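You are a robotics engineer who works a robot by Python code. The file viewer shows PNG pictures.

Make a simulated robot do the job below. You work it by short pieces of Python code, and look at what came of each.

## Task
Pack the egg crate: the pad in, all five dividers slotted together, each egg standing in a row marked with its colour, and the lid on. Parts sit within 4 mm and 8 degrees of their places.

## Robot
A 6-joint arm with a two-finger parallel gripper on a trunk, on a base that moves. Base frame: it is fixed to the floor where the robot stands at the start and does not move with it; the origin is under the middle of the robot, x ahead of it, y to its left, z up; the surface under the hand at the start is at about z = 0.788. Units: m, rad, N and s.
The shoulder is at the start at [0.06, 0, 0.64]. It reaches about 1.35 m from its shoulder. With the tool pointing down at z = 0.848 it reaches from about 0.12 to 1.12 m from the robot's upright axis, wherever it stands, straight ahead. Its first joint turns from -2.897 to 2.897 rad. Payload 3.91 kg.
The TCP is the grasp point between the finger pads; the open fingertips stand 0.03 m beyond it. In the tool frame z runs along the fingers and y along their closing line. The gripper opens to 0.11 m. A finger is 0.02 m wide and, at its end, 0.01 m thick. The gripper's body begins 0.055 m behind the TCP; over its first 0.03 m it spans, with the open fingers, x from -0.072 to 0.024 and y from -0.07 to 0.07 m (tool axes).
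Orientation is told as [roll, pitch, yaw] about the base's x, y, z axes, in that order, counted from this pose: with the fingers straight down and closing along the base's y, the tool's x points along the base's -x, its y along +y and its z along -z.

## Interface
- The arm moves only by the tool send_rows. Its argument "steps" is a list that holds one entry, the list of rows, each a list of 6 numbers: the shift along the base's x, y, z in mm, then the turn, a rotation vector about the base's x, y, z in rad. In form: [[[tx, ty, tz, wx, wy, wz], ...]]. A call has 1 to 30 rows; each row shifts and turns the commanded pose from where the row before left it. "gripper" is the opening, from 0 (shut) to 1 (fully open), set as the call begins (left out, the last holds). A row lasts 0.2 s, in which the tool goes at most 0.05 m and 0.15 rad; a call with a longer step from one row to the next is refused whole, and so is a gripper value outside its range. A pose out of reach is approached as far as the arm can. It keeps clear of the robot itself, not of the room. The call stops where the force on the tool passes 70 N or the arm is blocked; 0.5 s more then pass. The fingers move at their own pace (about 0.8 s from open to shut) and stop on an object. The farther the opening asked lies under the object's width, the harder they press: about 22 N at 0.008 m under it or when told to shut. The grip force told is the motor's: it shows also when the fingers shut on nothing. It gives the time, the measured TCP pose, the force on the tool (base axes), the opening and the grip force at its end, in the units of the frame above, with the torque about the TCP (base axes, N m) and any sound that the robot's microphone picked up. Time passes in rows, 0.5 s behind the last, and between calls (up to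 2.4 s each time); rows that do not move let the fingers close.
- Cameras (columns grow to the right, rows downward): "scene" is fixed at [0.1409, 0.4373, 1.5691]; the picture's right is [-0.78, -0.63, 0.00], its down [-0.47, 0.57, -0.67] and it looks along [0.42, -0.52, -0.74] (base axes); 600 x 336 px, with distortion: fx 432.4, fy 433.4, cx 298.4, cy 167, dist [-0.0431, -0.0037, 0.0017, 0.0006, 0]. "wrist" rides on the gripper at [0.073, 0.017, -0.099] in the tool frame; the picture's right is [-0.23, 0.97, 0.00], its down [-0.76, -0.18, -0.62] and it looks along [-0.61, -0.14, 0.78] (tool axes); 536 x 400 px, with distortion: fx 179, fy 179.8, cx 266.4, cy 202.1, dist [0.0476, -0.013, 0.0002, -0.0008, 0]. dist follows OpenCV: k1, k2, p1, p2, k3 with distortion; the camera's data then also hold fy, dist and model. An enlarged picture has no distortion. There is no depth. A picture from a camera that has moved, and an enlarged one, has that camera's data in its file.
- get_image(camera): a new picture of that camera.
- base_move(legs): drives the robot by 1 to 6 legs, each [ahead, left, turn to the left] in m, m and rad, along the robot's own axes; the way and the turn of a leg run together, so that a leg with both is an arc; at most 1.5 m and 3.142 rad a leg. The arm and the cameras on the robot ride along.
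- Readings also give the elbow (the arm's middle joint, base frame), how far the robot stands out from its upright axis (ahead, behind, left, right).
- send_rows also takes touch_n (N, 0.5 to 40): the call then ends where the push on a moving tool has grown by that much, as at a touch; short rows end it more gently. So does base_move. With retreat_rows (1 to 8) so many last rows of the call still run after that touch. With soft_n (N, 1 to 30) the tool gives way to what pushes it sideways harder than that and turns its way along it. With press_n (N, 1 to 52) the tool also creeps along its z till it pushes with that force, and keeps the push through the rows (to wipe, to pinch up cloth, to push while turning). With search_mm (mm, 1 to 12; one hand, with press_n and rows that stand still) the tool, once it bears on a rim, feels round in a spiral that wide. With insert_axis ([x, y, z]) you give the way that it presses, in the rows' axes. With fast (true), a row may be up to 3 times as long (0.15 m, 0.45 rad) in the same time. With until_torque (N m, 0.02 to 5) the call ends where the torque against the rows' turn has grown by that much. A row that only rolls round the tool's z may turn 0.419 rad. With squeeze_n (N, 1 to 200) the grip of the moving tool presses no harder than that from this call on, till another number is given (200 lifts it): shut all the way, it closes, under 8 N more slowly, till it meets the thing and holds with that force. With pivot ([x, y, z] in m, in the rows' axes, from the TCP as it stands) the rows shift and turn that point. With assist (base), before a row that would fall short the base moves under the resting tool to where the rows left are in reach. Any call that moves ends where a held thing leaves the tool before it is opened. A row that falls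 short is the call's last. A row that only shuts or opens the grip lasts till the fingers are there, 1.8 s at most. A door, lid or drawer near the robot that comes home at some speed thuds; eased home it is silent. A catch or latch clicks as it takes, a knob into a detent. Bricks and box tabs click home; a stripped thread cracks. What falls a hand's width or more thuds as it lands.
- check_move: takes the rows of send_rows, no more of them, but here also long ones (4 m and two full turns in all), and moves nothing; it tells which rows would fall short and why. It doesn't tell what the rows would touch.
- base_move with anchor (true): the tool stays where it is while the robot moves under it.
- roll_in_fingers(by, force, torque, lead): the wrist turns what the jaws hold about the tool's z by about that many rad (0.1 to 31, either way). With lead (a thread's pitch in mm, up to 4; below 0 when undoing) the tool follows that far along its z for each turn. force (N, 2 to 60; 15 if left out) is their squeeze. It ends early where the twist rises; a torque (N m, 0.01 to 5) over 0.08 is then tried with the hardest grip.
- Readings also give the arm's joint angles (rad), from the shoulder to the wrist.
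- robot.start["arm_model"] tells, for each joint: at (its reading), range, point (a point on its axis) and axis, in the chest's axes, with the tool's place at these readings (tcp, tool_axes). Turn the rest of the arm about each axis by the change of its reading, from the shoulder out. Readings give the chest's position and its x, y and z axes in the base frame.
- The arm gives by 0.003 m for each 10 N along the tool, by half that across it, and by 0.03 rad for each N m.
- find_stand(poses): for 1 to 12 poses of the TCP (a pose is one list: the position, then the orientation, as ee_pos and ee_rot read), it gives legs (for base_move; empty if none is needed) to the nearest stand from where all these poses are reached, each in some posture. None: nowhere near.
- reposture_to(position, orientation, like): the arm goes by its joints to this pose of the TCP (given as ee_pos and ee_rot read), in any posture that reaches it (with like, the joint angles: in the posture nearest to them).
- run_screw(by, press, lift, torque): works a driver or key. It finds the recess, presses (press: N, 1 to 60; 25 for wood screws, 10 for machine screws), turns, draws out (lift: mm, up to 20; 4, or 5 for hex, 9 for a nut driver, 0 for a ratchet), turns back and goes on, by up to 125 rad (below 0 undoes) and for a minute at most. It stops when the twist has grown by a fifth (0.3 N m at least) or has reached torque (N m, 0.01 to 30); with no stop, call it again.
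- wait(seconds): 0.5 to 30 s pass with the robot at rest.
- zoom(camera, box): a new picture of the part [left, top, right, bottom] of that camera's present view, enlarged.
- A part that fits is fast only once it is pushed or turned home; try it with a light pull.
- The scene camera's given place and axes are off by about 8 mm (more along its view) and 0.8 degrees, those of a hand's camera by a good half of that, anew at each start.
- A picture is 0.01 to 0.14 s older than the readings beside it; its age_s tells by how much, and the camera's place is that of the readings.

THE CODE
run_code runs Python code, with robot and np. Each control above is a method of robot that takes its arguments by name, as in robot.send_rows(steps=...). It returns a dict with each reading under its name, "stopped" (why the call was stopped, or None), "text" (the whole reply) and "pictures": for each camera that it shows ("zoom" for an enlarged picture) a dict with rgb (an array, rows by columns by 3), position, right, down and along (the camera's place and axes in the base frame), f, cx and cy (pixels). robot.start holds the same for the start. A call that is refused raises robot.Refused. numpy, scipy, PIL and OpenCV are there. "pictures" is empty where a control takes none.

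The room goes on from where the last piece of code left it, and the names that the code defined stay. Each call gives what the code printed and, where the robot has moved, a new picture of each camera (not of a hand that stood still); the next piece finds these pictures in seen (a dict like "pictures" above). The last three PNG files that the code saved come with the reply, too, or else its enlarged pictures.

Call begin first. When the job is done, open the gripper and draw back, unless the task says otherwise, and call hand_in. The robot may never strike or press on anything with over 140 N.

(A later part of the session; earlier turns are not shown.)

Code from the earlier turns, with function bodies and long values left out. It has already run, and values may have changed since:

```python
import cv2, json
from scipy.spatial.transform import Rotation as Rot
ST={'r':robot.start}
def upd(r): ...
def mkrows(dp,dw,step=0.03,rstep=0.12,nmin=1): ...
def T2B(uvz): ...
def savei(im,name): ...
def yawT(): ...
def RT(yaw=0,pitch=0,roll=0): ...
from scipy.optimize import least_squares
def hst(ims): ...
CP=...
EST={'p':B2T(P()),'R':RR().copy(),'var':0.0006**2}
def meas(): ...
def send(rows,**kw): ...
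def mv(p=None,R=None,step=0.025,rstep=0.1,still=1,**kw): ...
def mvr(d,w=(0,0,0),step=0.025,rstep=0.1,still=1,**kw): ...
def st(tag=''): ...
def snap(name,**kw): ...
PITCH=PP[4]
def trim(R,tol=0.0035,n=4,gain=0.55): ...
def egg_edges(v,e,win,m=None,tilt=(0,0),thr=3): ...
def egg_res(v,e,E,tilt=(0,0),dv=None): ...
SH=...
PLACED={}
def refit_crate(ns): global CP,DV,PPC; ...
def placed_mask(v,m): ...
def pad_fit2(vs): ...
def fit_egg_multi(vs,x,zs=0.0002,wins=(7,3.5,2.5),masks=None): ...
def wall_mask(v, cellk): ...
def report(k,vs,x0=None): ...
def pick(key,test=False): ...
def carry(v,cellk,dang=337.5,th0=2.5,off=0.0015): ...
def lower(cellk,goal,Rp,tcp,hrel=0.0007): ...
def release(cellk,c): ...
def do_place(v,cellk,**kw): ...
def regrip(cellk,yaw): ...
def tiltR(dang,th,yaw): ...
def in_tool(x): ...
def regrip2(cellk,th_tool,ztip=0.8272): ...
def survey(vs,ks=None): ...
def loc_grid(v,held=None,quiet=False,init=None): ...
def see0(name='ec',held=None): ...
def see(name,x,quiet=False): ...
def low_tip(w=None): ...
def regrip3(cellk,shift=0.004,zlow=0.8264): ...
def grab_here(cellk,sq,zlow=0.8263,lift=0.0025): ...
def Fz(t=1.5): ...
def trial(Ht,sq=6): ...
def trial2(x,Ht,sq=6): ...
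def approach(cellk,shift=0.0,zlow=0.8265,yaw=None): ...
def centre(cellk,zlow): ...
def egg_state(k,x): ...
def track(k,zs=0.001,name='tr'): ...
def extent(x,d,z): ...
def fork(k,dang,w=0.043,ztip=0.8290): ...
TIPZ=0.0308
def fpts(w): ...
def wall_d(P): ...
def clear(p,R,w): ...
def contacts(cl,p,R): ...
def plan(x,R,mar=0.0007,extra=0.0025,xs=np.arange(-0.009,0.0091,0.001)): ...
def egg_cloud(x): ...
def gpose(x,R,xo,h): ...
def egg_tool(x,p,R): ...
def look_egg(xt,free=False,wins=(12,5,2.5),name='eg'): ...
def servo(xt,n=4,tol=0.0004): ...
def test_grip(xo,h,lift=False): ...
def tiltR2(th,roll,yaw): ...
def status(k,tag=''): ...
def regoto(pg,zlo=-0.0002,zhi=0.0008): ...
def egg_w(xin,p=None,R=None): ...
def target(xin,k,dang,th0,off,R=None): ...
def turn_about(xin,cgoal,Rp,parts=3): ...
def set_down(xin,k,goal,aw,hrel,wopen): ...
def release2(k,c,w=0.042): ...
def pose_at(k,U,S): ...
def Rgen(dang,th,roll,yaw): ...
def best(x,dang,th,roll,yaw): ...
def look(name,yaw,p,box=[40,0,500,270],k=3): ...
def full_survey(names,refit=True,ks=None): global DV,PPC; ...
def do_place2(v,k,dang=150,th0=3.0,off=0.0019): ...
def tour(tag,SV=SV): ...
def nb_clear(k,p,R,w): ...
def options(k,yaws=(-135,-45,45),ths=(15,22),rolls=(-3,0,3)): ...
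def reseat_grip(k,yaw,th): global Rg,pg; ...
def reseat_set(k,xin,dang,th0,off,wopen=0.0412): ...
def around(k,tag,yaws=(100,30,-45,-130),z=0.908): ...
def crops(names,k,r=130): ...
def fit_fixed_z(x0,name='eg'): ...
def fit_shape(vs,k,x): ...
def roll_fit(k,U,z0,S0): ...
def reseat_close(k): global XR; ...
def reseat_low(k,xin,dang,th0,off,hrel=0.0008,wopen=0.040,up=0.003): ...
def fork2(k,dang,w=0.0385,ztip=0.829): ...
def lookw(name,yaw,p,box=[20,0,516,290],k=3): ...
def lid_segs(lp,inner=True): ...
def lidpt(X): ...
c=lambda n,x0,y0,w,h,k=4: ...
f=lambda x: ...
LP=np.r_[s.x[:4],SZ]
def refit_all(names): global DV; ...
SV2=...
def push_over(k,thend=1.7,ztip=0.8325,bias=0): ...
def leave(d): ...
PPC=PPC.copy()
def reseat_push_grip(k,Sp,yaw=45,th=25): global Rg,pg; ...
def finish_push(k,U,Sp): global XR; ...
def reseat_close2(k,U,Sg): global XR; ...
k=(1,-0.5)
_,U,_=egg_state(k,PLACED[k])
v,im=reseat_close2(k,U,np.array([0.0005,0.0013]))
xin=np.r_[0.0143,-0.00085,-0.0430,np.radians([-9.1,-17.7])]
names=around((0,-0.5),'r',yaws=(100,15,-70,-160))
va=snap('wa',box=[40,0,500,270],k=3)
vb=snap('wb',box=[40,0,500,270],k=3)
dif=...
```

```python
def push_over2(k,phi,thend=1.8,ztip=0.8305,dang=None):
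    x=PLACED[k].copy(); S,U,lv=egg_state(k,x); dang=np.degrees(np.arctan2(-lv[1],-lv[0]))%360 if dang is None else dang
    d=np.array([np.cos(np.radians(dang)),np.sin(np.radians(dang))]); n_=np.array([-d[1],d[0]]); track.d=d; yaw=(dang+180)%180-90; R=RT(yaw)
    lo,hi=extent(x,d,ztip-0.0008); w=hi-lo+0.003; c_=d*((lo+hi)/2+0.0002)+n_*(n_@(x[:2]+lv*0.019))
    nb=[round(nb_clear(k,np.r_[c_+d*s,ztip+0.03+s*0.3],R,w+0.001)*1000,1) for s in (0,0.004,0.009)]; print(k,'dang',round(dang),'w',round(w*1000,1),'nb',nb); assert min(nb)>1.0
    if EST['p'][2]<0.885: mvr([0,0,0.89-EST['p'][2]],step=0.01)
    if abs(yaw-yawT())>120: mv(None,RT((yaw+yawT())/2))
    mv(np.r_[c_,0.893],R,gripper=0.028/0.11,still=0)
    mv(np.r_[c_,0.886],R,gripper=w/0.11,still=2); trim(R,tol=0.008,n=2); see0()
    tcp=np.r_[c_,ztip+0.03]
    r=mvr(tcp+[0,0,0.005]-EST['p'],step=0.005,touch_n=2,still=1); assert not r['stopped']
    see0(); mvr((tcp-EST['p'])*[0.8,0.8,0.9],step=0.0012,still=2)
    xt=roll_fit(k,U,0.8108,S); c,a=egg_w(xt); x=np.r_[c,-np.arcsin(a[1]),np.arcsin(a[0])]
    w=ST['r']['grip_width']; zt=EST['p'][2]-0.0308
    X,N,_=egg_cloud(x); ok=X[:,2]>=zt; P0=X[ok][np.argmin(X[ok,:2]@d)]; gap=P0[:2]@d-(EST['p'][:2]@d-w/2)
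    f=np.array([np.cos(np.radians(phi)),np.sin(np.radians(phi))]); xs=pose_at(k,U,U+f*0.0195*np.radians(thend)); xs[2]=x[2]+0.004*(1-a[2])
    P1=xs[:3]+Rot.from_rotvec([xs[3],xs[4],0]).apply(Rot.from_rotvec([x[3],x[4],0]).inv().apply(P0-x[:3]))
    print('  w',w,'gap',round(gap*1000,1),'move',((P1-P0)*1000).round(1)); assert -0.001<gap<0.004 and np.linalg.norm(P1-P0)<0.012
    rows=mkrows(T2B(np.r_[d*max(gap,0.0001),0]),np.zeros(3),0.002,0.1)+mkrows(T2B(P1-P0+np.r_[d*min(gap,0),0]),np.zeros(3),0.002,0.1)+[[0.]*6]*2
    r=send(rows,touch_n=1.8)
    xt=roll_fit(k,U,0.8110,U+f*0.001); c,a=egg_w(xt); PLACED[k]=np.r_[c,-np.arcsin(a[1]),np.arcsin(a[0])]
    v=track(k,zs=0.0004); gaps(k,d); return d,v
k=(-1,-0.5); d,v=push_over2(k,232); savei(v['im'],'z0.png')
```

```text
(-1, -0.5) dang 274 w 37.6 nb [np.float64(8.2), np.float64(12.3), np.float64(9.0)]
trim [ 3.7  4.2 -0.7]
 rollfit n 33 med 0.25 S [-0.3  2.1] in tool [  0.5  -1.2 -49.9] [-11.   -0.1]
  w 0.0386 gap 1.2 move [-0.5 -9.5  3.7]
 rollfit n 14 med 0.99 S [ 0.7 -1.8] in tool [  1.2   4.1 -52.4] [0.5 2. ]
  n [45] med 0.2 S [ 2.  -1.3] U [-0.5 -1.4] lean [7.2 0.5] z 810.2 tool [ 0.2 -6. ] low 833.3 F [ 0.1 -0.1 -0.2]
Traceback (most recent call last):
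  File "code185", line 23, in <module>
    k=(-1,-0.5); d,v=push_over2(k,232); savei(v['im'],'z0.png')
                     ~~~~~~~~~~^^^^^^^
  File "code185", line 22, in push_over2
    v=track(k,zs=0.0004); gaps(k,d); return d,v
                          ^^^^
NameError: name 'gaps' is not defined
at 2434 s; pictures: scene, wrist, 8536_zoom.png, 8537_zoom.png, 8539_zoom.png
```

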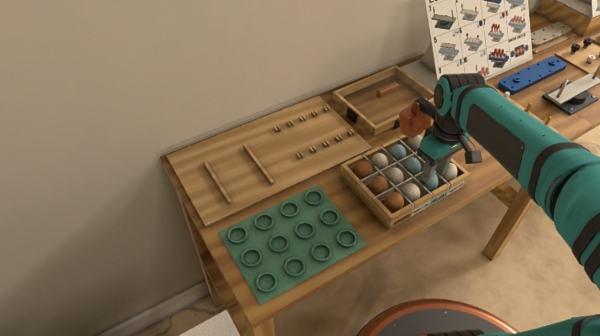

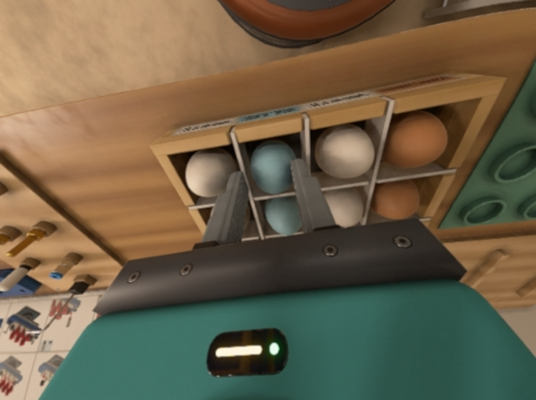

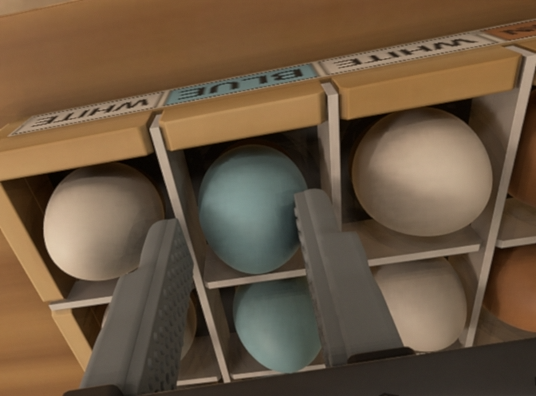

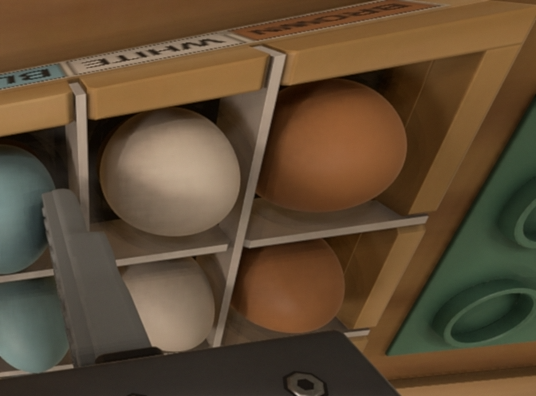

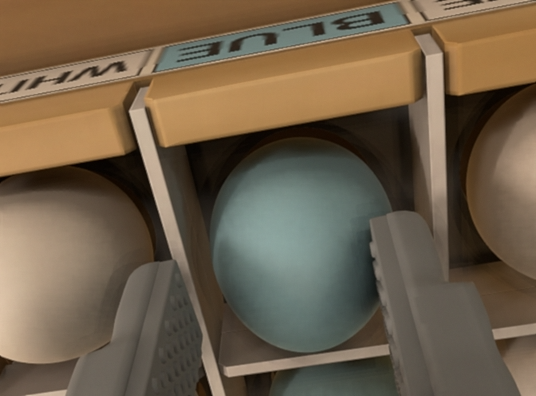

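```python
gaps=lambda k,d:None
names_=[n for n,v in list(globals().items()) if callable(v) and getattr(v,'__module__',None) in ('__main__',None,globals().get('__name__')) and not n.startswith('_')]
print(len(names_), names_)
r=robot.get_image(camera='wrist')
from PIL import Image
Image.fromarray(r['pictures']['wrist']['rgb']).save('cur.png')
```

```text
190 ['save', 'camR', 'Kof', 'ray', 'bp', 'proj', 'ortho', 'Rof', 'rpyof', 'Rz', 'upd', 'P', 'RR', 'show', 'mkrows', 'send', 'goto', 'rel', 'zoom', 'T2B', 'B2T', 'snap', 'orthoT', 'savei', 'boxT', 'view', 'yawT', 'RT', 'cpose', 'pj', 'rayT', 'bpT', 'hole', 'res0', 'gray', 'samp', 'c', 'hole_edges', 'res1', 'tri', 'rect', 'top', 'o2n', 'side', 'vst', 'hst', 'toolpose', 'camtool', 'pjt', 'bpt', 'rectt', 'err', 'grid_lines', 'boxpts', 'gmask', 'find_edges', 'edge_res', 'draw', 'place', 'crate_segs', 'pjt_he', 'res2', 'meas', 'mv', 'mvr', 'grip', 'st', 'truepose', 'rpyT', 'loc_pad', 'loc_crate', 'setest', 'bundle', 'pad_in_tool', 'pad_fit', 'div_segs', 'strip', 'fit_div', 'tool_as_T', 'inhand', 'cell', 'target', 'check', 'hole_edges2', 'loc_both', 'sview', 'rerr', 'trim', 'servo', 'insert', 'bpt_raw', 'so', 'lean', 'look23', 'clear', 'look3', 'egg_pts', 'egg_edges', 'egg_res', 'draw_egg', 'occl', 'f', 'egg_prof', 'fit_shape', 'eg', 'grid_segs', 'fit_egg', 'egg_rel', 'loc_tray', 'rel_tool', 'tool2T', 'loc_grid', 'ease', 'holepos', 'egg_world', 'see', 'refit_crate', 'placed_mask', 'pad_fit2', 'fit_egg_multi', 'wall_mask', 'report', 'pick', 'carry', 'lower', 'release', 'do_place', 'regrip', 'tiltR', 'see0', 'in_tool', 'regrip2', 'best', 'survey', 'low_tip', 'regrip3', 'grab_here', 'Fz', 'trial', 'trial2', 'approach', 'centre', 'egg_state', 'track', 'extent', 'fork', 'look', 'egg_cloud', 'fpts', 'wall_d', 'contacts', 'plan', 'gpose',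 'egg_tool', 'look_egg', 'test_grip', 'tiltR2', 'status', 'regoto', 'egg_w', 'turn_about', 'set_down', 'release2', 'pose_at', 'Rgen', 'full_survey', 'do_place2', 'tour', 'nb_clear', 'options', 'reseat_grip', 'reseat_close', 'reseat_set', 'around', 'crops', 'fit_fixed_z', 'roll_fit', 'reseat_low', 'fork2', 'lookw', 'lid_segs', 'lidpt', 'refit_all', 'push_over', 'leave', 'reseat_push_grip', 'finish_push', 'reseat_close2', 'push_over2', 'gaps']
at 2434 s; pictures: cur.png
```

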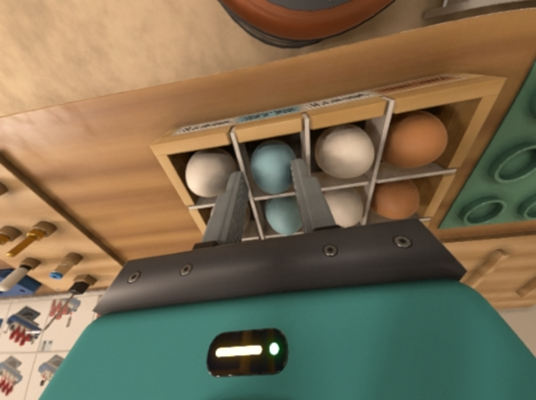

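```python
savei(r['pictures']['wrist']['rgb'],'cur') if False else Image.fromarray(r['pictures']['wrist']['rgb'][:8,:8]).save('cur.png')
```

```text
at 2434 s; pictures: cur.png
```

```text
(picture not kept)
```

```python
Image.fromarray(r['pictures']['wrist']['rgb'][:8,:8]).save('cur.png')
```

```text
at 2434 s; pictures: cur.png
```

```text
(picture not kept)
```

```python
Image.fromarray(r['pictures']['wrist']['rgb'][:8,:8]).save('cur.png')
```

```text
at 2434 s; pictures: cur.png
```

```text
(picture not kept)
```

```python
print('SH',SH,'CP',CP,'LP',LP,'PPC',PPC,'PITCH',PITCH,'TIPZ',TIPZ)
print(EST)
Image.fromarray(r['pictures']['wrist']['rgb'][:8,:8]).save('cur.png')
```

```text
SH [0.0214 0.0235 0.034  0.1234] CP [ 0.4354 -0.1093  0.8261  0.0085  0.0836  0.1116  0.0089] LP [ 0.6878 -0.2624  0.8158  0.0337  0.0925  0.1205  0.0089] PPC [ 0.4363 -0.1096  0.7963  0.0084  0.0557  0.0557  0.0176] PITCH 0.05569820023455864 TIPZ 0.0308
{'p': array([ 0.3811, -0.144 ,  0.8634]), 'R': array([[-0.9643,  0.2649, -0.0051],
       [ 0.2648,  0.9643,  0.0034],
       [ 0.0058,  0.0019, -1.    ]]), 'var': 4e-08}
at 2434 s; pictures: cur.png
```

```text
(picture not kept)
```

```python
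mvr([0,0.0003,0.003],step=0.001); mvr([0,0,0.025],step=0.006); st()
print(SV2)
names=tour('p',SV2)
refit_all(names)
savei(full_survey(names,refit=False),'sv.png')
```

```text
est [ 380.6 -143.8  891.4] meas [ 379.  -144.2  891.3] rpyT [ 4.  4. 61.] F [ 0.7 -0.3  0.1] Tq [-0.   -0.02 -0.02] w 0.0378 ff 0.1
[(100, 0.45, -0.05), (90, 0.435, -0.15), (20, 0.46, -0.06), (0, 0.46, -0.16), (-70, 0.435, -0.08), (-90, 0.435, -0.18), (-158, 0.41, -0.16), (-160, 0.41, -0.06)]
  rim p0 202 0.05 [-0.5 -0.5  0.6 -0.6  0.6  0.5]
  rim p1 202 0.19 [-0.9 -0.1  1.6 -0.4  0.2  0.7]
  rim p2 242 0.16 [-0.2  0.8 -0.8 -0.2  1.1  0. ]
  rim p3 242 0.11 [-0.9  0.5 -0.   1.1  0.8  4.1]
  rim p4 206 0.18 [-0.5  0.1  0.4 -0.6  0.8  0.8]
  rim p5 190 0.06 [ 1.6 -0.1 -0.3 -0.3 -0.4 -0.3]
  rim p6 241 0.2 [-0.2 -1.3  0.3  1.2 -0.6 -0.4]
  rim p7 244 0.11 [ 0.4 -1.   0.3 -2.2 -0.  -1.4]
  L 723 0.24 shift 0.02 in crate [-28.    0.   -0.5] yaw 2.4
  L 730 0.24 shift -0.01 in crate [27.8  0.  -0.5] yaw 1.0
  S 540 0.27 shift 0.0 in crate [  0.  -55.3  -0.5] yaw -0.5
  S 666 0.34 shift -0.0 in crate [ 0.   0.1 -0.5] yaw 0.7
  S 368 0.26 shift 0.01 in crate [ 0.  55.9 -0.5] yaw 0.3
crate moved [0.1 0.3 0. ] -0.5
grid n 258 med 0.13 dv [-0.5 -0.7  0.6  0.4 -0.2  0.2]
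grid n 259 med 0.22 dv [-0.8  0.1  1.6  0.2 -0.3  0.4]
grid n 310 med 0.2 dv [-0.1  1.  -0.7  0.1  0.6 -0.5]
grid n 328 med 0.18 dv [-0.6  0.8 -0.   0.9  1.1  3.2]
grid n 273 med 0.21 dv [ 0.1  0.2  0.4 -0.1  2.   0.5]
grid n 263 med 0.19 dv [ 1.9  0.1 -0.3 -0.2  0.2 -1.6]
grid n 334 med 0.19 dv [ 0.  -0.8  0.4  0.1 -0.6 -0. ]
grid n 300 med 0.2 dv [ 0.7 -1.2  0.4 -0.8 -0.1 -2. ]
(1, 0.5) [60, 34, 46, 23, 32, 26, 38, 60] 0.24 z 810.8 lean [-0.3 10.2] 10.2 S [-0.7  2.4] U [-0.5 -1. ] from cell [0.2 2.9]
(0, 0.5) [60, 42, 56, 60, 48, 33, 60, 60] 0.23 z 810.8 lean [-0.1  9.9] 9.9 S [-0.7  2.3] U [-0.7 -1.1] from cell [0.2 2.7]
(-1, -0.5) [30, 32, 52, 55, 19, 50, 43, 18] 0.21 z 811.0 lean [6.7 1.5] 6.8 S [ 1.9 -0.9] U [-0.4 -1.5] from cell [ 3.2 -1.1]
(-1, 0.5) [58, 28, 60, 34, 48, 47, 36, 47] 0.25 z 810.8 lean [-0.7  9.5] 9.5 S [-1.2  2. ] U [-1.  -1.2] from cell [-0.4  2.4]
(-1, 1.5) [19, 11, 56, 14, 55, 0, 32, 47] 0.25 z 811.2 lean [-4.2 -3.6] 5.6 S [-1.4 -2.2] U [ 0.1 -1. ] from cell [-0.8 -2.8]
(1, 1.5) [44, 2, 40, 30, 55, 0, 19, 60] 0.23 z 810.8 lean [-5.2 -3.3] 6.2 S [-1.1 -1.9] U [ 0.7 -0.8] from cell [-0.6 -2.4]
(0, 1.5) [44, 9, 55, 43, 60, 0, 43, 60] 0.19 z 810.9 lean [-4.6 -4.1] 6.2 S [-1.6 -2. ] U [ 0.  -0.6] from cell [-1.  -2.6]
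(-1, -1.5) [0, 60, 23, 60, 29, 46, 46, 3] 0.18 z 810.9 lean [-5.7 -6.6] 8.7 S [-1.3 -2.1] U [0.7 0.2] from cell [-0.8 -2.8]
(0, -1.5) [0, 60, 47, 60, 19, 57, 60, 45] 0.19 z 811.0 lean [-5.2 -4.5] 6.9 S [-0.9 -2.2] U [ 0.9 -0.6] from cell [-0.3 -2.8]
(1, -1.5) [0, 60, 36, 49, 10, 42, 60, 46] 0.22 z 811.1 lean [ 2.3 -5.8] 6.3 S [ 0.3 -2. ] U [-0.5 -0. ] from cell [ 1.4 -2.7]
(0, -0.5) [49, 50, 51, 58, 40, 60, 57, 31] 0.22 z 811.1 lean [2.7 4.8] 5.5 S [0.6 2. ] U [-0.3  0.4] from cell [1.7 2.1]
(1, -0.5) [58, 48, 22, 47, 32, 60, 60, 49] 0.23 z 811.0 lean [-4.1  3.4] 5.3 S [-1.3  3.1] U [0.1 1.9] from cell [-0.7  3. ]
at 2463 s; pictures: scene, wrist, sv.png
```

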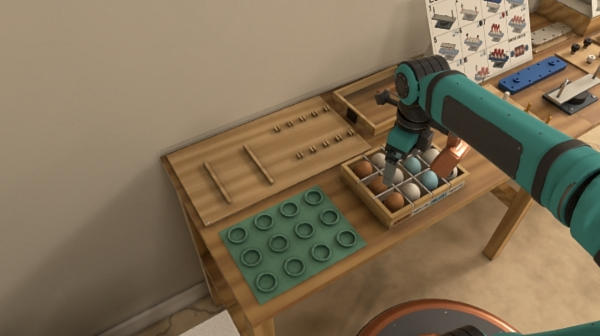

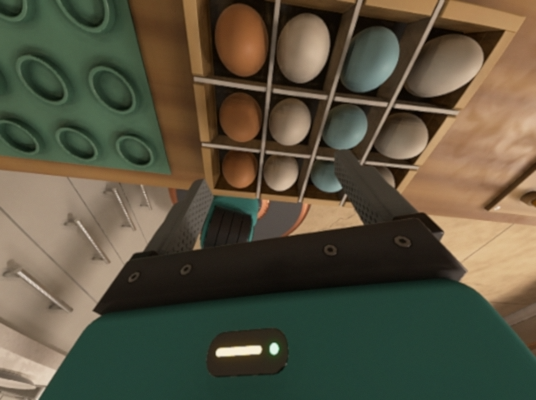

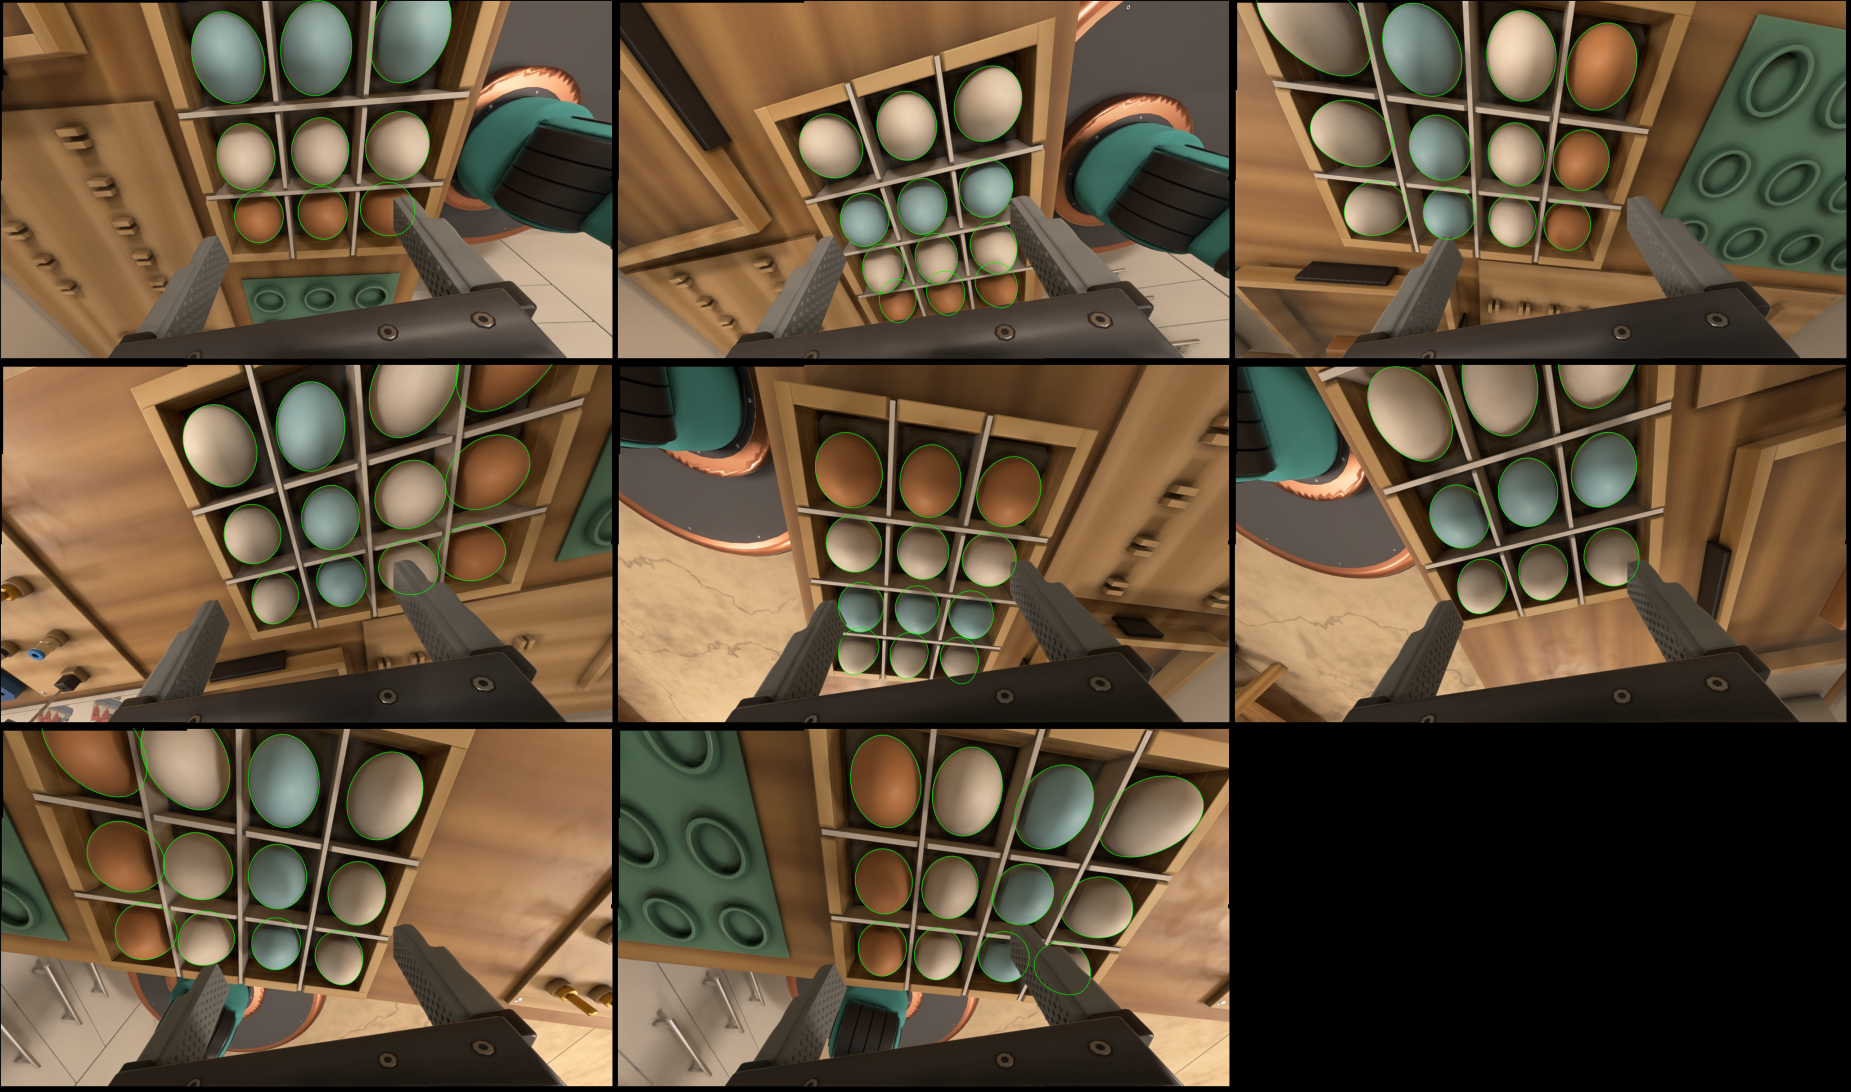

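```python
def dry(k,dang,ztip):
    x=PLACED[k].copy(); S,U,lv=egg_state(k,x)
    d=np.array([np.cos(np.radians(dang)),np.sin(np.radians(dang))]); n_=np.array([-d[1],d[0]]); yaw=(dang+180)%180-90; R=RT(yaw)
    lo,hi=extent(x,d,ztip-0.0008); w=hi-lo+0.003; c_=d*((lo+hi)/2+0.0002)+n_*(n_@(x[:2]+lv*0.019))
    nb=[round(nb_clear(k,np.r_[c_+d*s,ztip+0.03+s*0.3],R,w+0.001)*1000,1) for s in (0,0.004,0.009)]
    print(k,dang,ztip,'yaw',yaw,'w',round(w*1000,1),'nb',nb)
for k in [(1,0.5),(0,0.5),(-1,0.5)]:
    for dang in (245,255):
        for zt in (0.8305,0.833): dry(k,dang,zt)
for dang in (30,45,60): dry((-1,-1.5),dang,0.8305)
Image.fromarray(r['pictures']['wrist']['rgb'][:8,:8]).save('cur.png')
```

```text
(1, 0.5) 245 0.8305 yaw -25 w 37.6 nb [np.float64(1.8), np.float64(4.4), np.float64(3.0)]
(1, 0.5) 245 0.833 yaw -25 w 34.0 nb [np.float64(3.2), np.float64(6.0), np.float64(5.7)]
(1, 0.5) 255 0.8305 yaw -15 w 37.6 nb [np.float64(1.8), np.float64(4.6), np.float64(1.5)]
(1, 0.5) 255 0.833 yaw -15 w 34.0 nb [np.float64(2.7), np.float64(6.4), np.float64(4.9)]
(0, 0.5) 245 0.8305 yaw -25 w 37.6 nb [np.float64(1.6), np.float64(4.4), np.float64(4.5)]
(0, 0.5) 245 0.833 yaw -25 w 34.0 nb [np.float64(2.9), np.float64(6.2), np.float64(7.1)]
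(0, 0.5) 255 0.8305 yaw -15 w 37.6 nb [np.float64(0.6), np.float64(4.2), np.float64(1.6)]
(0, 0.5) 255 0.833 yaw -15 w 34.0 nb [np.float64(2.0), np.float64(6.0), np.float64(5.2)]
(-1, 0.5) 245 0.8305 yaw -25 w 37.3 nb [np.float64(2.5), np.float64(4.3), np.float64(8.9)]
(-1, 0.5) 245 0.833 yaw -25 w 34.0 nb [np.float64(3.2), np.float64(6.0), np.float64(10.8)]
(-1, 0.5) 255 0.8305 yaw -15 w 37.6 nb [np.float64(1.8), np.float64(4.6), np.float64(5.6)]
(-1, 0.5) 255 0.833 yaw -15 w 34.0 nb [np.float64(2.8), np.float64(6.4), np.float64(8.5)]
(-1, -1.5) 30 0.8305 yaw -60 w 36.9 nb [np.float64(8.4), np.float64(6.4), np.float64(3.9)]
(-1, -1.5) 45 0.8305 yaw -45 w 37.6 nb [np.float64(12.9), np.float64(12.3), np.float64(11.5)]
(-1, -1.5) 60 0.8305 yaw -30 w 37.4 nb [np.float64(10.0), np.float64(7.5), np.float64(4.8)]
at 2463 s; pictures: cur.png
```

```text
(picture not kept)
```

```python
k=(-1,0.5)
mv(None,RT(-90)); 
d,v=push_over2(k,235,thend=2.0,ztip=0.8315,dang=255); savei(v['im'],'a.png'); st()
```

```text
(-1, 0.5) dang 255 w 36.3 nb [np.float64(1.9), np.float64(4.9), np.float64(6.8)]
trim [ 0.2 -3.2 -1.5]
 rollfit n 28 med 0.31 S [-1.3  2. ] in tool [  0.7  -2.1 -51.8] [-9.3 -3.4]
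  w 0.036 gap 1.9 move [-0.2 -8.9  3.1]
 rollfit n 38 med 0.37 S [-1.9 -0.8] in tool [ -0.8   4.4 -54.3] [-0.9 -3.1]
  n [39] med 0.14 S [-1.6 -0.9] U [-0.4 -1.2] lean [-3.7  1.1] z 810.7 tool [-2.5 -5.5] low 835.0 F [-0.5 -0.5  0. ]
 est [378.  -87.5 865.2] meas [377.7 -87.5 864.4] rpyT [   5.    1. -263.] F [-0.5 -0.5  0. ] Tq [-0.02 -0.02  0.03] w 0.036 ff 0.1
at 2476 s; pictures: scene, wrist, a.png
```

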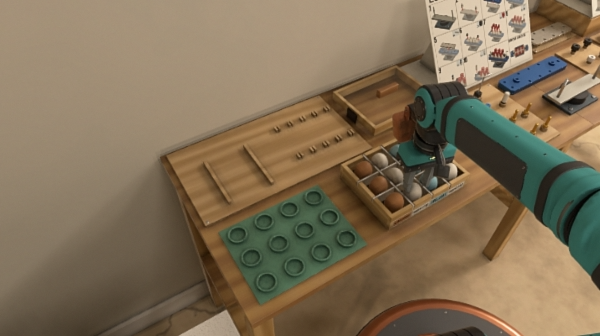

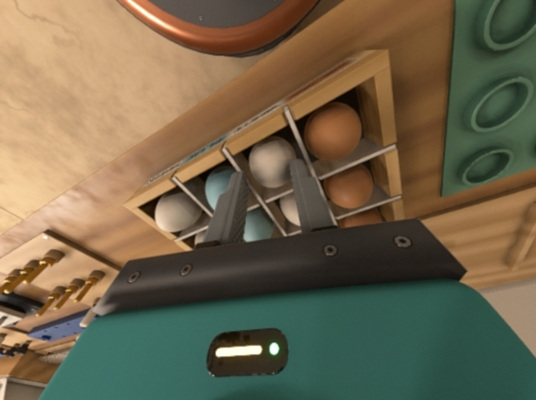

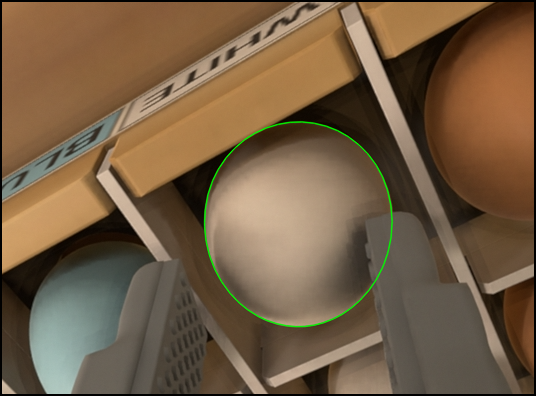

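```python
ims=[]
for i in range(2):
    r_=mvr(np.r_[d*0.0015,0.0005],step=0.0008,still=2,touch_n=1.5)
    v=track(k,zs=0.0004); ims.append(v['im'])
    S,U,lv=egg_state(k,PLACED[k])
    if np.degrees(lv[1])<-1.3 or r_['stopped']: break
savei(hst(ims),'a.png'); st()
```

```text
n [38] med 0.09 S [-1.3 -1.6] U [-0.4 -1. ] lean [-2.9 -1.9] z 810.5 tool [-2.9 -7.1] low 835.5 F [ 0.4 -0.   0.3]
 est [377.7 -89.1 865.7] meas [376.  -89.8 865.8] rpyT [   5.    1. -263.] F [ 0.4 -0.   0.3] Tq [-0.01 -0.03  0.  ] w 0.036 ff 0.1
at 2477 s; pictures: scene, wrist, a.png
```

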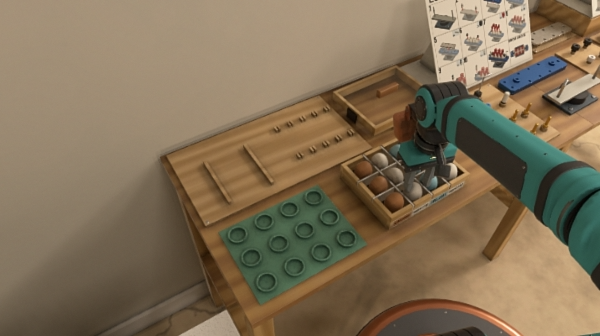

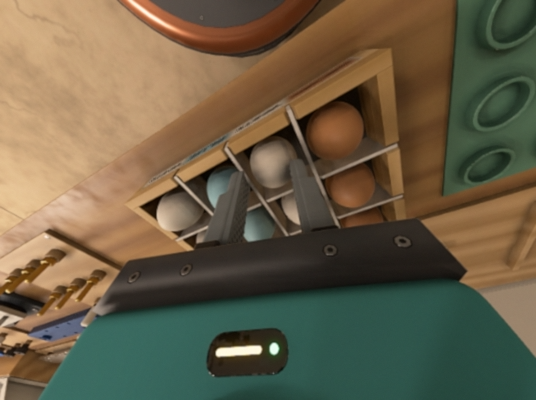

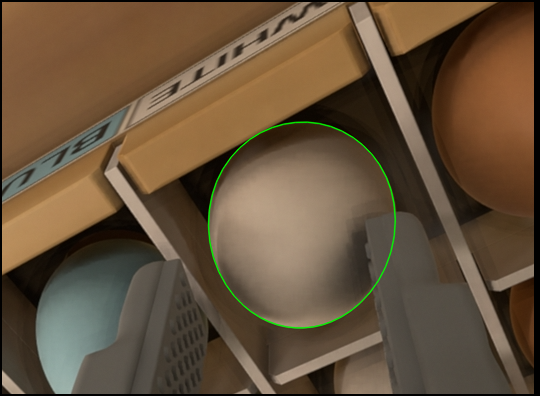

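```python
leave(d); upd(robot.wait(seconds=1)); v=track(k,zs=0.0004); ims=[v['im']]
def push_on(k,d,lim=-1.3,n=3):
    ims=[]
    for i in range(n):
        S,U,lv=egg_state(k,PLACED[k])
        if np.degrees(lv@d)>-lim+0.7: break
        r_=mvr(np.r_[d*0.0014,0.0005],step=0.0008,still=2,touch_n=1.5)
        v=track(k,zs=0.0004); ims.append(v['im'])
        if r_['stopped']: break
    return ims
k=(0,0.5)
d,v=push_over2(k,235,thend=2.0,ztip=0.8318,dang=253); ims.append(v['im']); savei(hst(ims),'a.png'); st()
```

```text
n [45] med 0.22 S [-1.4 -1.5] U [-0.1 -1.1] lean [-4.  -1.4] z 811.2 tool [-3.6 -6.7] low 862.6 F [ 0.1 -0.1 -0. ]
(0, 0.5) dang 253 w 35.9 nb [np.float64(2.1), np.float64(4.9), np.float64(3.4)]
trim [-1.   0.3  3.4]
 rollfit n 30 med 0.5 S [-0.7  2.3] in tool [  0.4  -1.9 -51.4] [-9.3 -3.1]
  w 0.0361 gap 1.8 move [-0.7 -9.2  3.3]
 rollfit n 40 med 0.36 S [-1.8 -1.2] in tool [ -1.6   4.3 -53.8] [ 1.4 -3. ]
  n [41] med 0.17 S [-1.5 -1.3] U [-0.2 -1.1] lean [-3.7 -0.8] z 810.6 tool [-1.7 -5.7] low 834.8 F [-0.1  0.1  0.4]
 est [434.5 -87.3 864.9] meas [434.6 -87.5 863.9] rpyT [  -1.    0. -293.] F [-0.1  0.1  0.4] Tq [-0.01 -0.04  0.  ] w 0.0361 ff 0.0
at 2487 s; pictures: scene, wrist, a.png
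```

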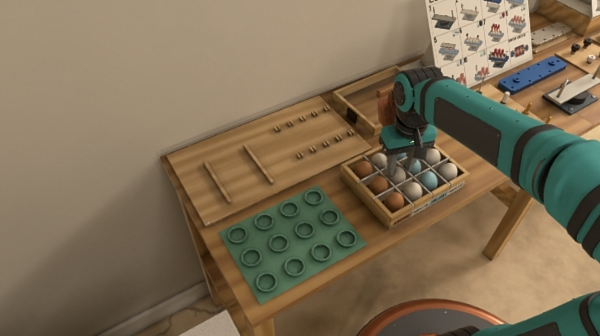

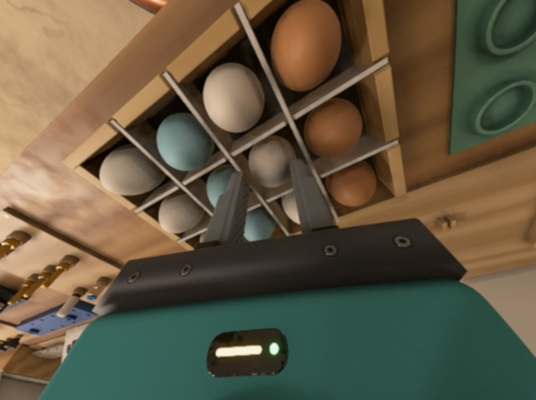

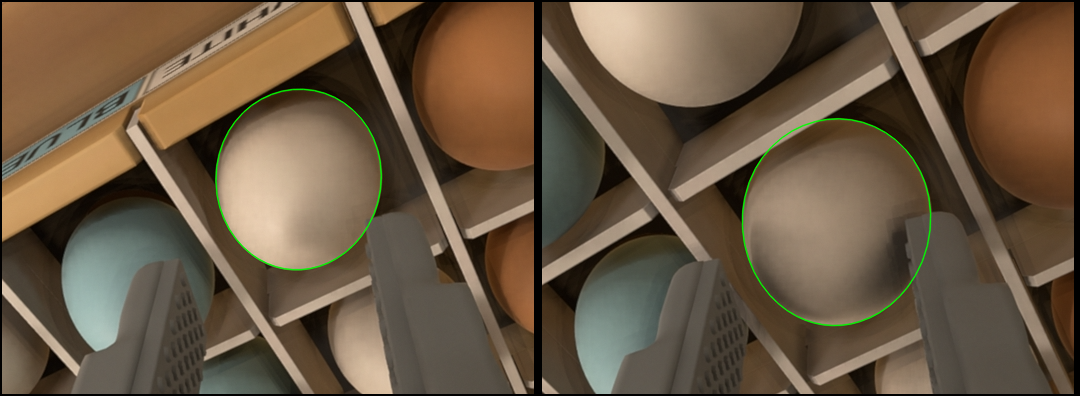

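```python
r_=mvr(np.r_[d*0.0011,0.0004],step=0.0008,still=2,touch_n=1.5); v=track(k,zs=0.0004); ims=[v['im']]
leave(d); upd(robot.wait(seconds=1)); v=track(k,zs=0.0004); ims.append(v['im'])
k=(1,0.5)
d,v=push_over2(k,235,thend=2.0,ztip=0.8318,dang=254); ims.append(v['im']); savei(hst(ims),'a.png'); st()
```

```text
n [40] med 0.17 S [-1.4 -1.4] U [-0.2 -1. ] lean [-3.6 -1.2] z 810.5 tool [-1.8 -7.1] low 835.9 F [ 0.4  0.2 -0.4]
  n [45] med 0.26 S [-1.5 -1.3] U [ 0.2 -1.2] lean [-5.  -0.3] z 811.3 tool [-2.3 -7.4] low 862.7 F [-0.  -0.2  0.1]
(1, 0.5) dang 254 w 35.4 nb [np.float64(2.2), np.float64(5.9), np.float64(2.9)]
trim [ 2.6  5.5 -1.1]
 rollfit n 29 med 0.28 S [-0.7  2.4] in tool [  1.6  -2.3 -50. ] [-9.8 -3.5]
  w 0.0352 gap 0.9 move [-0.6 -9.2  3.5]
 rollfit n 34 med 0.25 S [-1.7 -1.1] in tool [ -0.2   3.2 -53. ] [ 0.9 -3.4]
  n [34] med 0.12 S [-1.5 -1.2] U [-0.3 -1. ] lean [-3.3 -0.4] z 810.6 tool [-2.3 -4.4] low 833.8 F [-0.   0.   0.2]
 est [489.6 -85.5 864. ] meas [490.4 -86.6 863.3] rpyT [   2.    5. -280.] F [-0.   0.   0.2] Tq [ 0.   -0.01  0.01] w 0.0353 ff 0.3
at 2499 s; pictures: scene, wrist, a.png
```

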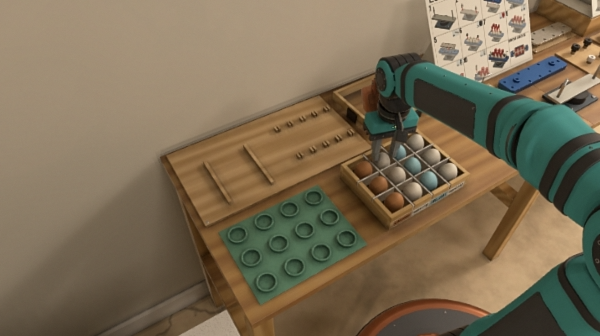

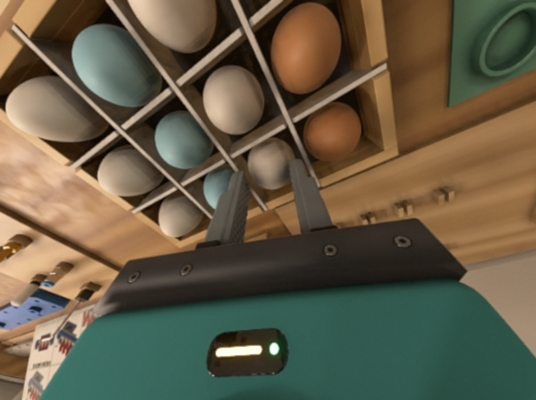

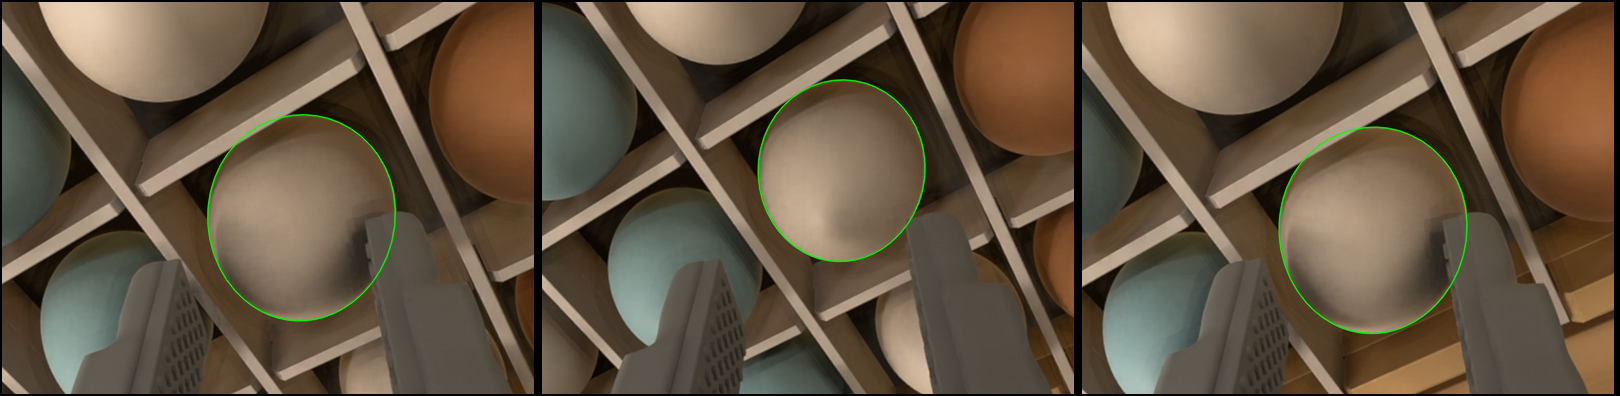

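```python
r_=mvr(np.r_[d*0.0016,0.0005],step=0.0008,still=2,touch_n=1.5); v=track(k,zs=0.0004); ims=[v['im']]
leave(d); upd(robot.wait(seconds=1)); v=track(k,zs=0.0004); ims.append(v['im'])
k=(-1,-1.5)
d,v=push_over2(k,10,thend=2.5,ztip=0.8315,dang=33); ims.append(v['im']); savei(hst(ims),'a.png'); st()
```

```text
n [39] med 0.14 S [-1.1 -1.6] U [-0.4 -1. ] lean [-2.2 -1.8] z 810.4 tool [-2.7 -5.6] low 834.6 F [-0.2 -0.   0.1]
  n [46] med 0.19 S [-1.1 -1.6] U [-0.2 -1. ] lean [-2.6 -2. ] z 811.0 tool [-1.9 -6.4] low 861.0 F [ 0.   0.  -0.1]
(-1, -1.5) dang 33 w 36.3 nb [np.float64(9.8), np.float64(8.2), np.float64(6.1)]
trim [-5.   0.3 -0.5]
 rollfit n 41 med 0.21 S [-1.3 -2.1] in tool [ -0.6   1.7 -50.4] [8.6 2.7]
  w 0.036 gap 1.1 move [6.4 5.6 3.2]
 rollfit n 38 med 0.19 S [ 1.8 -1.2] in tool [  0.3  -3.7 -52.7] [-0.4  5.4]
  n [37] med 0.14 S [ 1.9 -1.2] U [1.  0.3] lean [ 2.6 -4.4] z 811.1 tool [5.  0.9] low 833.6 F [-0.7 -0.3  0.2]
 est [ 386.4 -192.5  863.7] meas [ 386.3 -193.4  862.9] rpyT [  -3.   -4. -995.] F [-0.7 -0.3  0.2] Tq [0.02 0.02 0.01] w 0.036 ff 0.1
at 2511 s; pictures: scene, wrist, a.png
```

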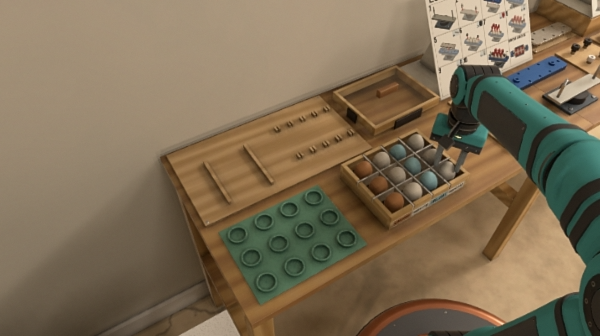

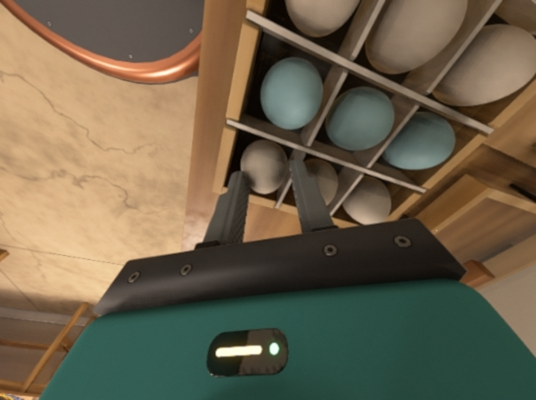

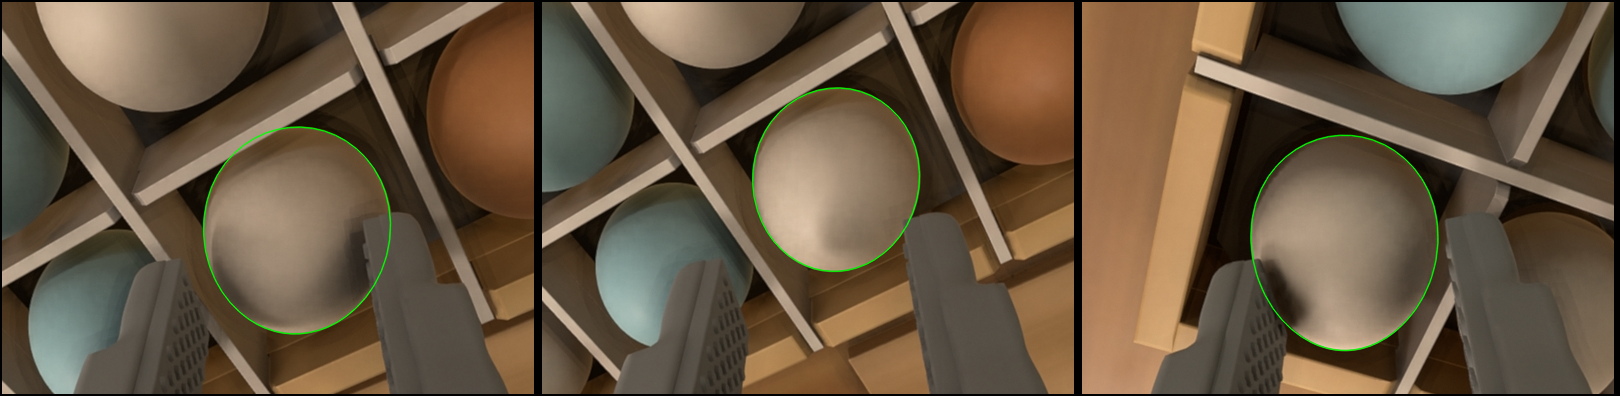

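```python
ims=[]
for i in range(3):
    r_=mvr(np.r_[d*0.0012+np.array([0,0.0005]),0.0004],step=0.0008,still=2,touch_n=1.5); v=track(k,zs=0.0004); ims.append(v['im'])
    S,U,lv=egg_state(k,PLACED[k])
    if r_['stopped'] or np.degrees(lv[1])>0.6: break
savei(hst(ims),'a.png'); st()
```

```text
n [31] med 0.1 S [2.1 1. ] U [1.1 0.2] lean [3.  2.3] z 811.3 tool [6.7 2.7] low 833.8 F [ 0.  -0.2  0.2]
 est [ 388.1 -190.7  863.9] meas [ 387.4 -191.7  863.4] rpyT [  -3.   -4. -995.] F [ 0.  -0.2  0.2] Tq [ 0.01 -0.02 -0.03] w 0.036 ff 0.1
at 2512 s; pictures: scene, wrist, a.png
```

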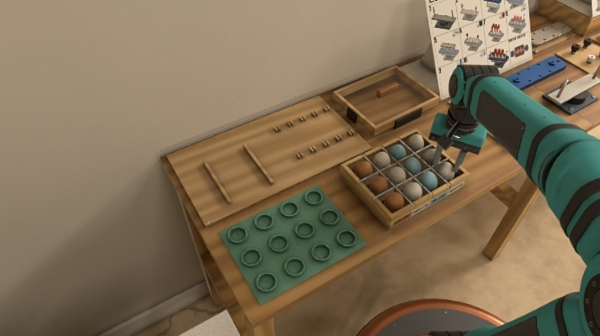

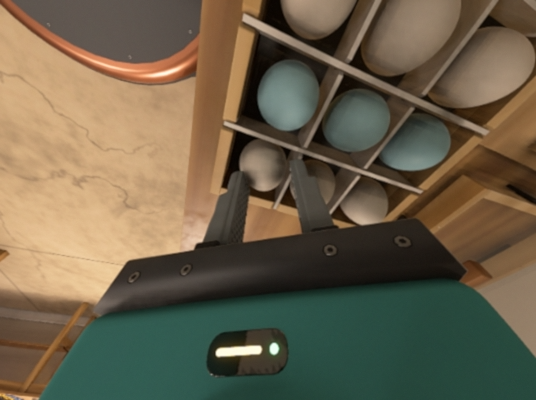

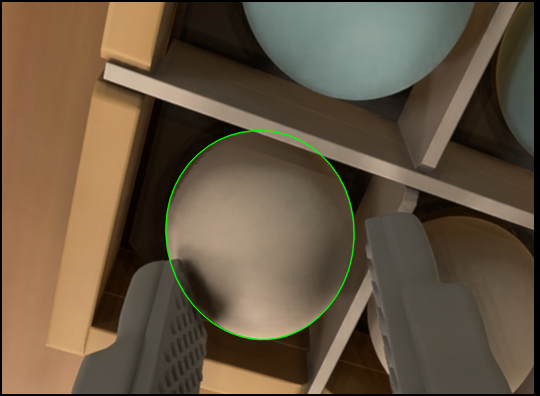

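```python
leave(d); upd(robot.wait(seconds=1))
mvr([0,0,0.912-EST['p'][2]],step=0.01); mv(None,RT(20))
names=tour('p',SV2)
refit_all(names)
savei(full_survey(names,refit=False),'sv.png')
```

```text
rim p0 200 0.04 [ 0.1 -0.6 -0.9 -0.3  1.1 -1. ]
  rim p1 198 0.2 [ 0.2  0.4 -0.7 -0.2 -0.1  0.1]
  rim p2 241 0.15 [ 0.1 -0.4 -0.3 -0.8  2.5  0.9]
  rim p3 241 0.1 [-0.3  0.7  0.5 -0.2  0.1  0.7]
  rim p4 223 0.1 [ 0.2  0.4  0.3  0.  -0.2 -0.8]
  rim p5 187 0.08 [ 1.   1.2 -0.3  0.5 -1.5  0.8]
  rim p6 243 0.2 [ 0.1 -1.  -0.5  0.8 -2.  -1. ]
  rim p7 246 0.12 [ 0.5  0.2  0.3 -1.5 -0.1 -0.5]
  L 689 0.23 shift 0.01 in crate [-28.    0.   -0.5] yaw 2.4
  L 739 0.21 shift 0.0 in crate [27.8  0.  -0.5] yaw 0.9
  S 525 0.28 shift 0.0 in crate [  0.  -55.3  -0.5] yaw -0.5
  S 586 0.32 shift -0.0 in crate [ 0.   0.1 -0.5] yaw 0.7
  S 444 0.24 shift -0.04 in crate [ 0.  55.8 -0.5] yaw 0.7
crate moved [-0.2 -0.2  0. ] 0.1
grid n 244 med 0.13 dv [-0.2 -1.  -0.9  0.6  0.7 -0.9]
grid n 251 med 0.22 dv [-0.1  0.2 -0.7  0.2 -0.5  0.4]
grid n 321 med 0.19 dv [-0.3 -0.5 -0.3 -0.6  2.   1. ]
grid n 315 med 0.2 dv [-0.5  0.7  0.5 -0.4  0.5  0.5]
grid n 300 med 0.18 dv [ 0.   0.3  0.2 -0.   0.  -0.8]
grid n 260 med 0.17 dv [ 0.9  1.1 -0.2  0.5 -0.9  0.4]
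grid n 312 med 0.2 dv [-0.1 -0.8 -0.5 -0.2 -1.9 -0.2]
grid n 308 med 0.21 dv [ 0.3 -0.2  0.4 -0.3  0.1 -0.4]
(1, 0.5) [56, 32, 44, 13, 44, 30, 33, 60] 0.21 z 811.1 lean [-2.4 -2.3] 3.3 S [-1.1 -1.6] U [-0.3 -0.8] from cell [-0.4 -2.1]
(0, 0.5) [60, 40, 60, 54, 60, 38, 53, 59] 0.22 z 811.1 lean [-3.3 -0.9] 3.4 S [-1.7 -1.3] U [-0.6 -1. ] from cell [-1.1 -1.6]
(-1, -0.5) [35, 39, 55, 60, 18, 50, 44, 16] 0.23 z 810.9 lean [6.4 5.4] 8.3 S [1.6 0.3] U [-0.5 -1.5] from cell [3.  0.4]
(-1, 0.5) [60, 28, 60, 29, 60, 60, 28, 45] 0.23 z 811.2 lean [-3.3 -1.3] 3.5 S [-1.9 -1.2] U [-0.8 -0.8] from cell [-1.3 -1.6]
(-1, 1.5) [20, 10, 55, 13, 60, 0, 32, 47] 0.26 z 811.2 lean [-4.3 -3.7] 5.7 S [-1.4 -2.2] U [ 0.1 -1. ] from cell [-0.8 -2.8]
(1, 1.5) [44, 3, 39, 29, 55, 0, 19, 60] 0.23 z 810.8 lean [-5.4 -3.4] 6.4 S [-1.1 -1.9] U [ 0.7 -0.7] from cell [-0.6 -2.4]
(0, 1.5) [44, 11, 54, 43, 60, 0, 43, 60] 0.19 z 810.9 lean [-4.7 -4.3] 6.4 S [-1.6 -2. ] U [ 0.1 -0.5] from cell [-1.  -2.6]
(-1, -1.5) [0, 56, 30, 60, 22, 37, 42, 4] 0.2 z 811.1 lean [4.  2.3] 4.6 S [1.9 1. ] U [0.6 0.2] from cell [3.1 0.8]
(0, -1.5) [0, 60, 48, 60, 20, 57, 60, 45] 0.18 z 811.0 lean [-5.3 -4.7] 7.1 S [-0.9 -2.2] U [ 0.9 -0.6] from cell [-0.3 -2.8]
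(1, -1.5) [0, 58, 36, 49, 9, 39, 60, 46] 0.22 z 811.1 lean [ 2.3 -5.9] 6.3 S [ 0.3 -2. ] U [-0.5 -0. ] from cell [ 1.4 -2.7]
(0, -0.5) [58, 52, 51, 60, 40, 60, 57, 31] 0.23 z 811.0 lean [2.8 4.9] 5.6 S [0.6 2.1] U [-0.3  0.4] from cell [1.7 2.1]
(1, -0.5) [57, 48, 21, 46, 34, 60, 60, 49] 0.22 z 811.0 lean [-4.2  3.5] 5.5 S [-1.3  3. ] U [0.1 1.8] from cell [-0.7  3. ]
at 2545 s; pictures: scene, wrist, sv.png
```

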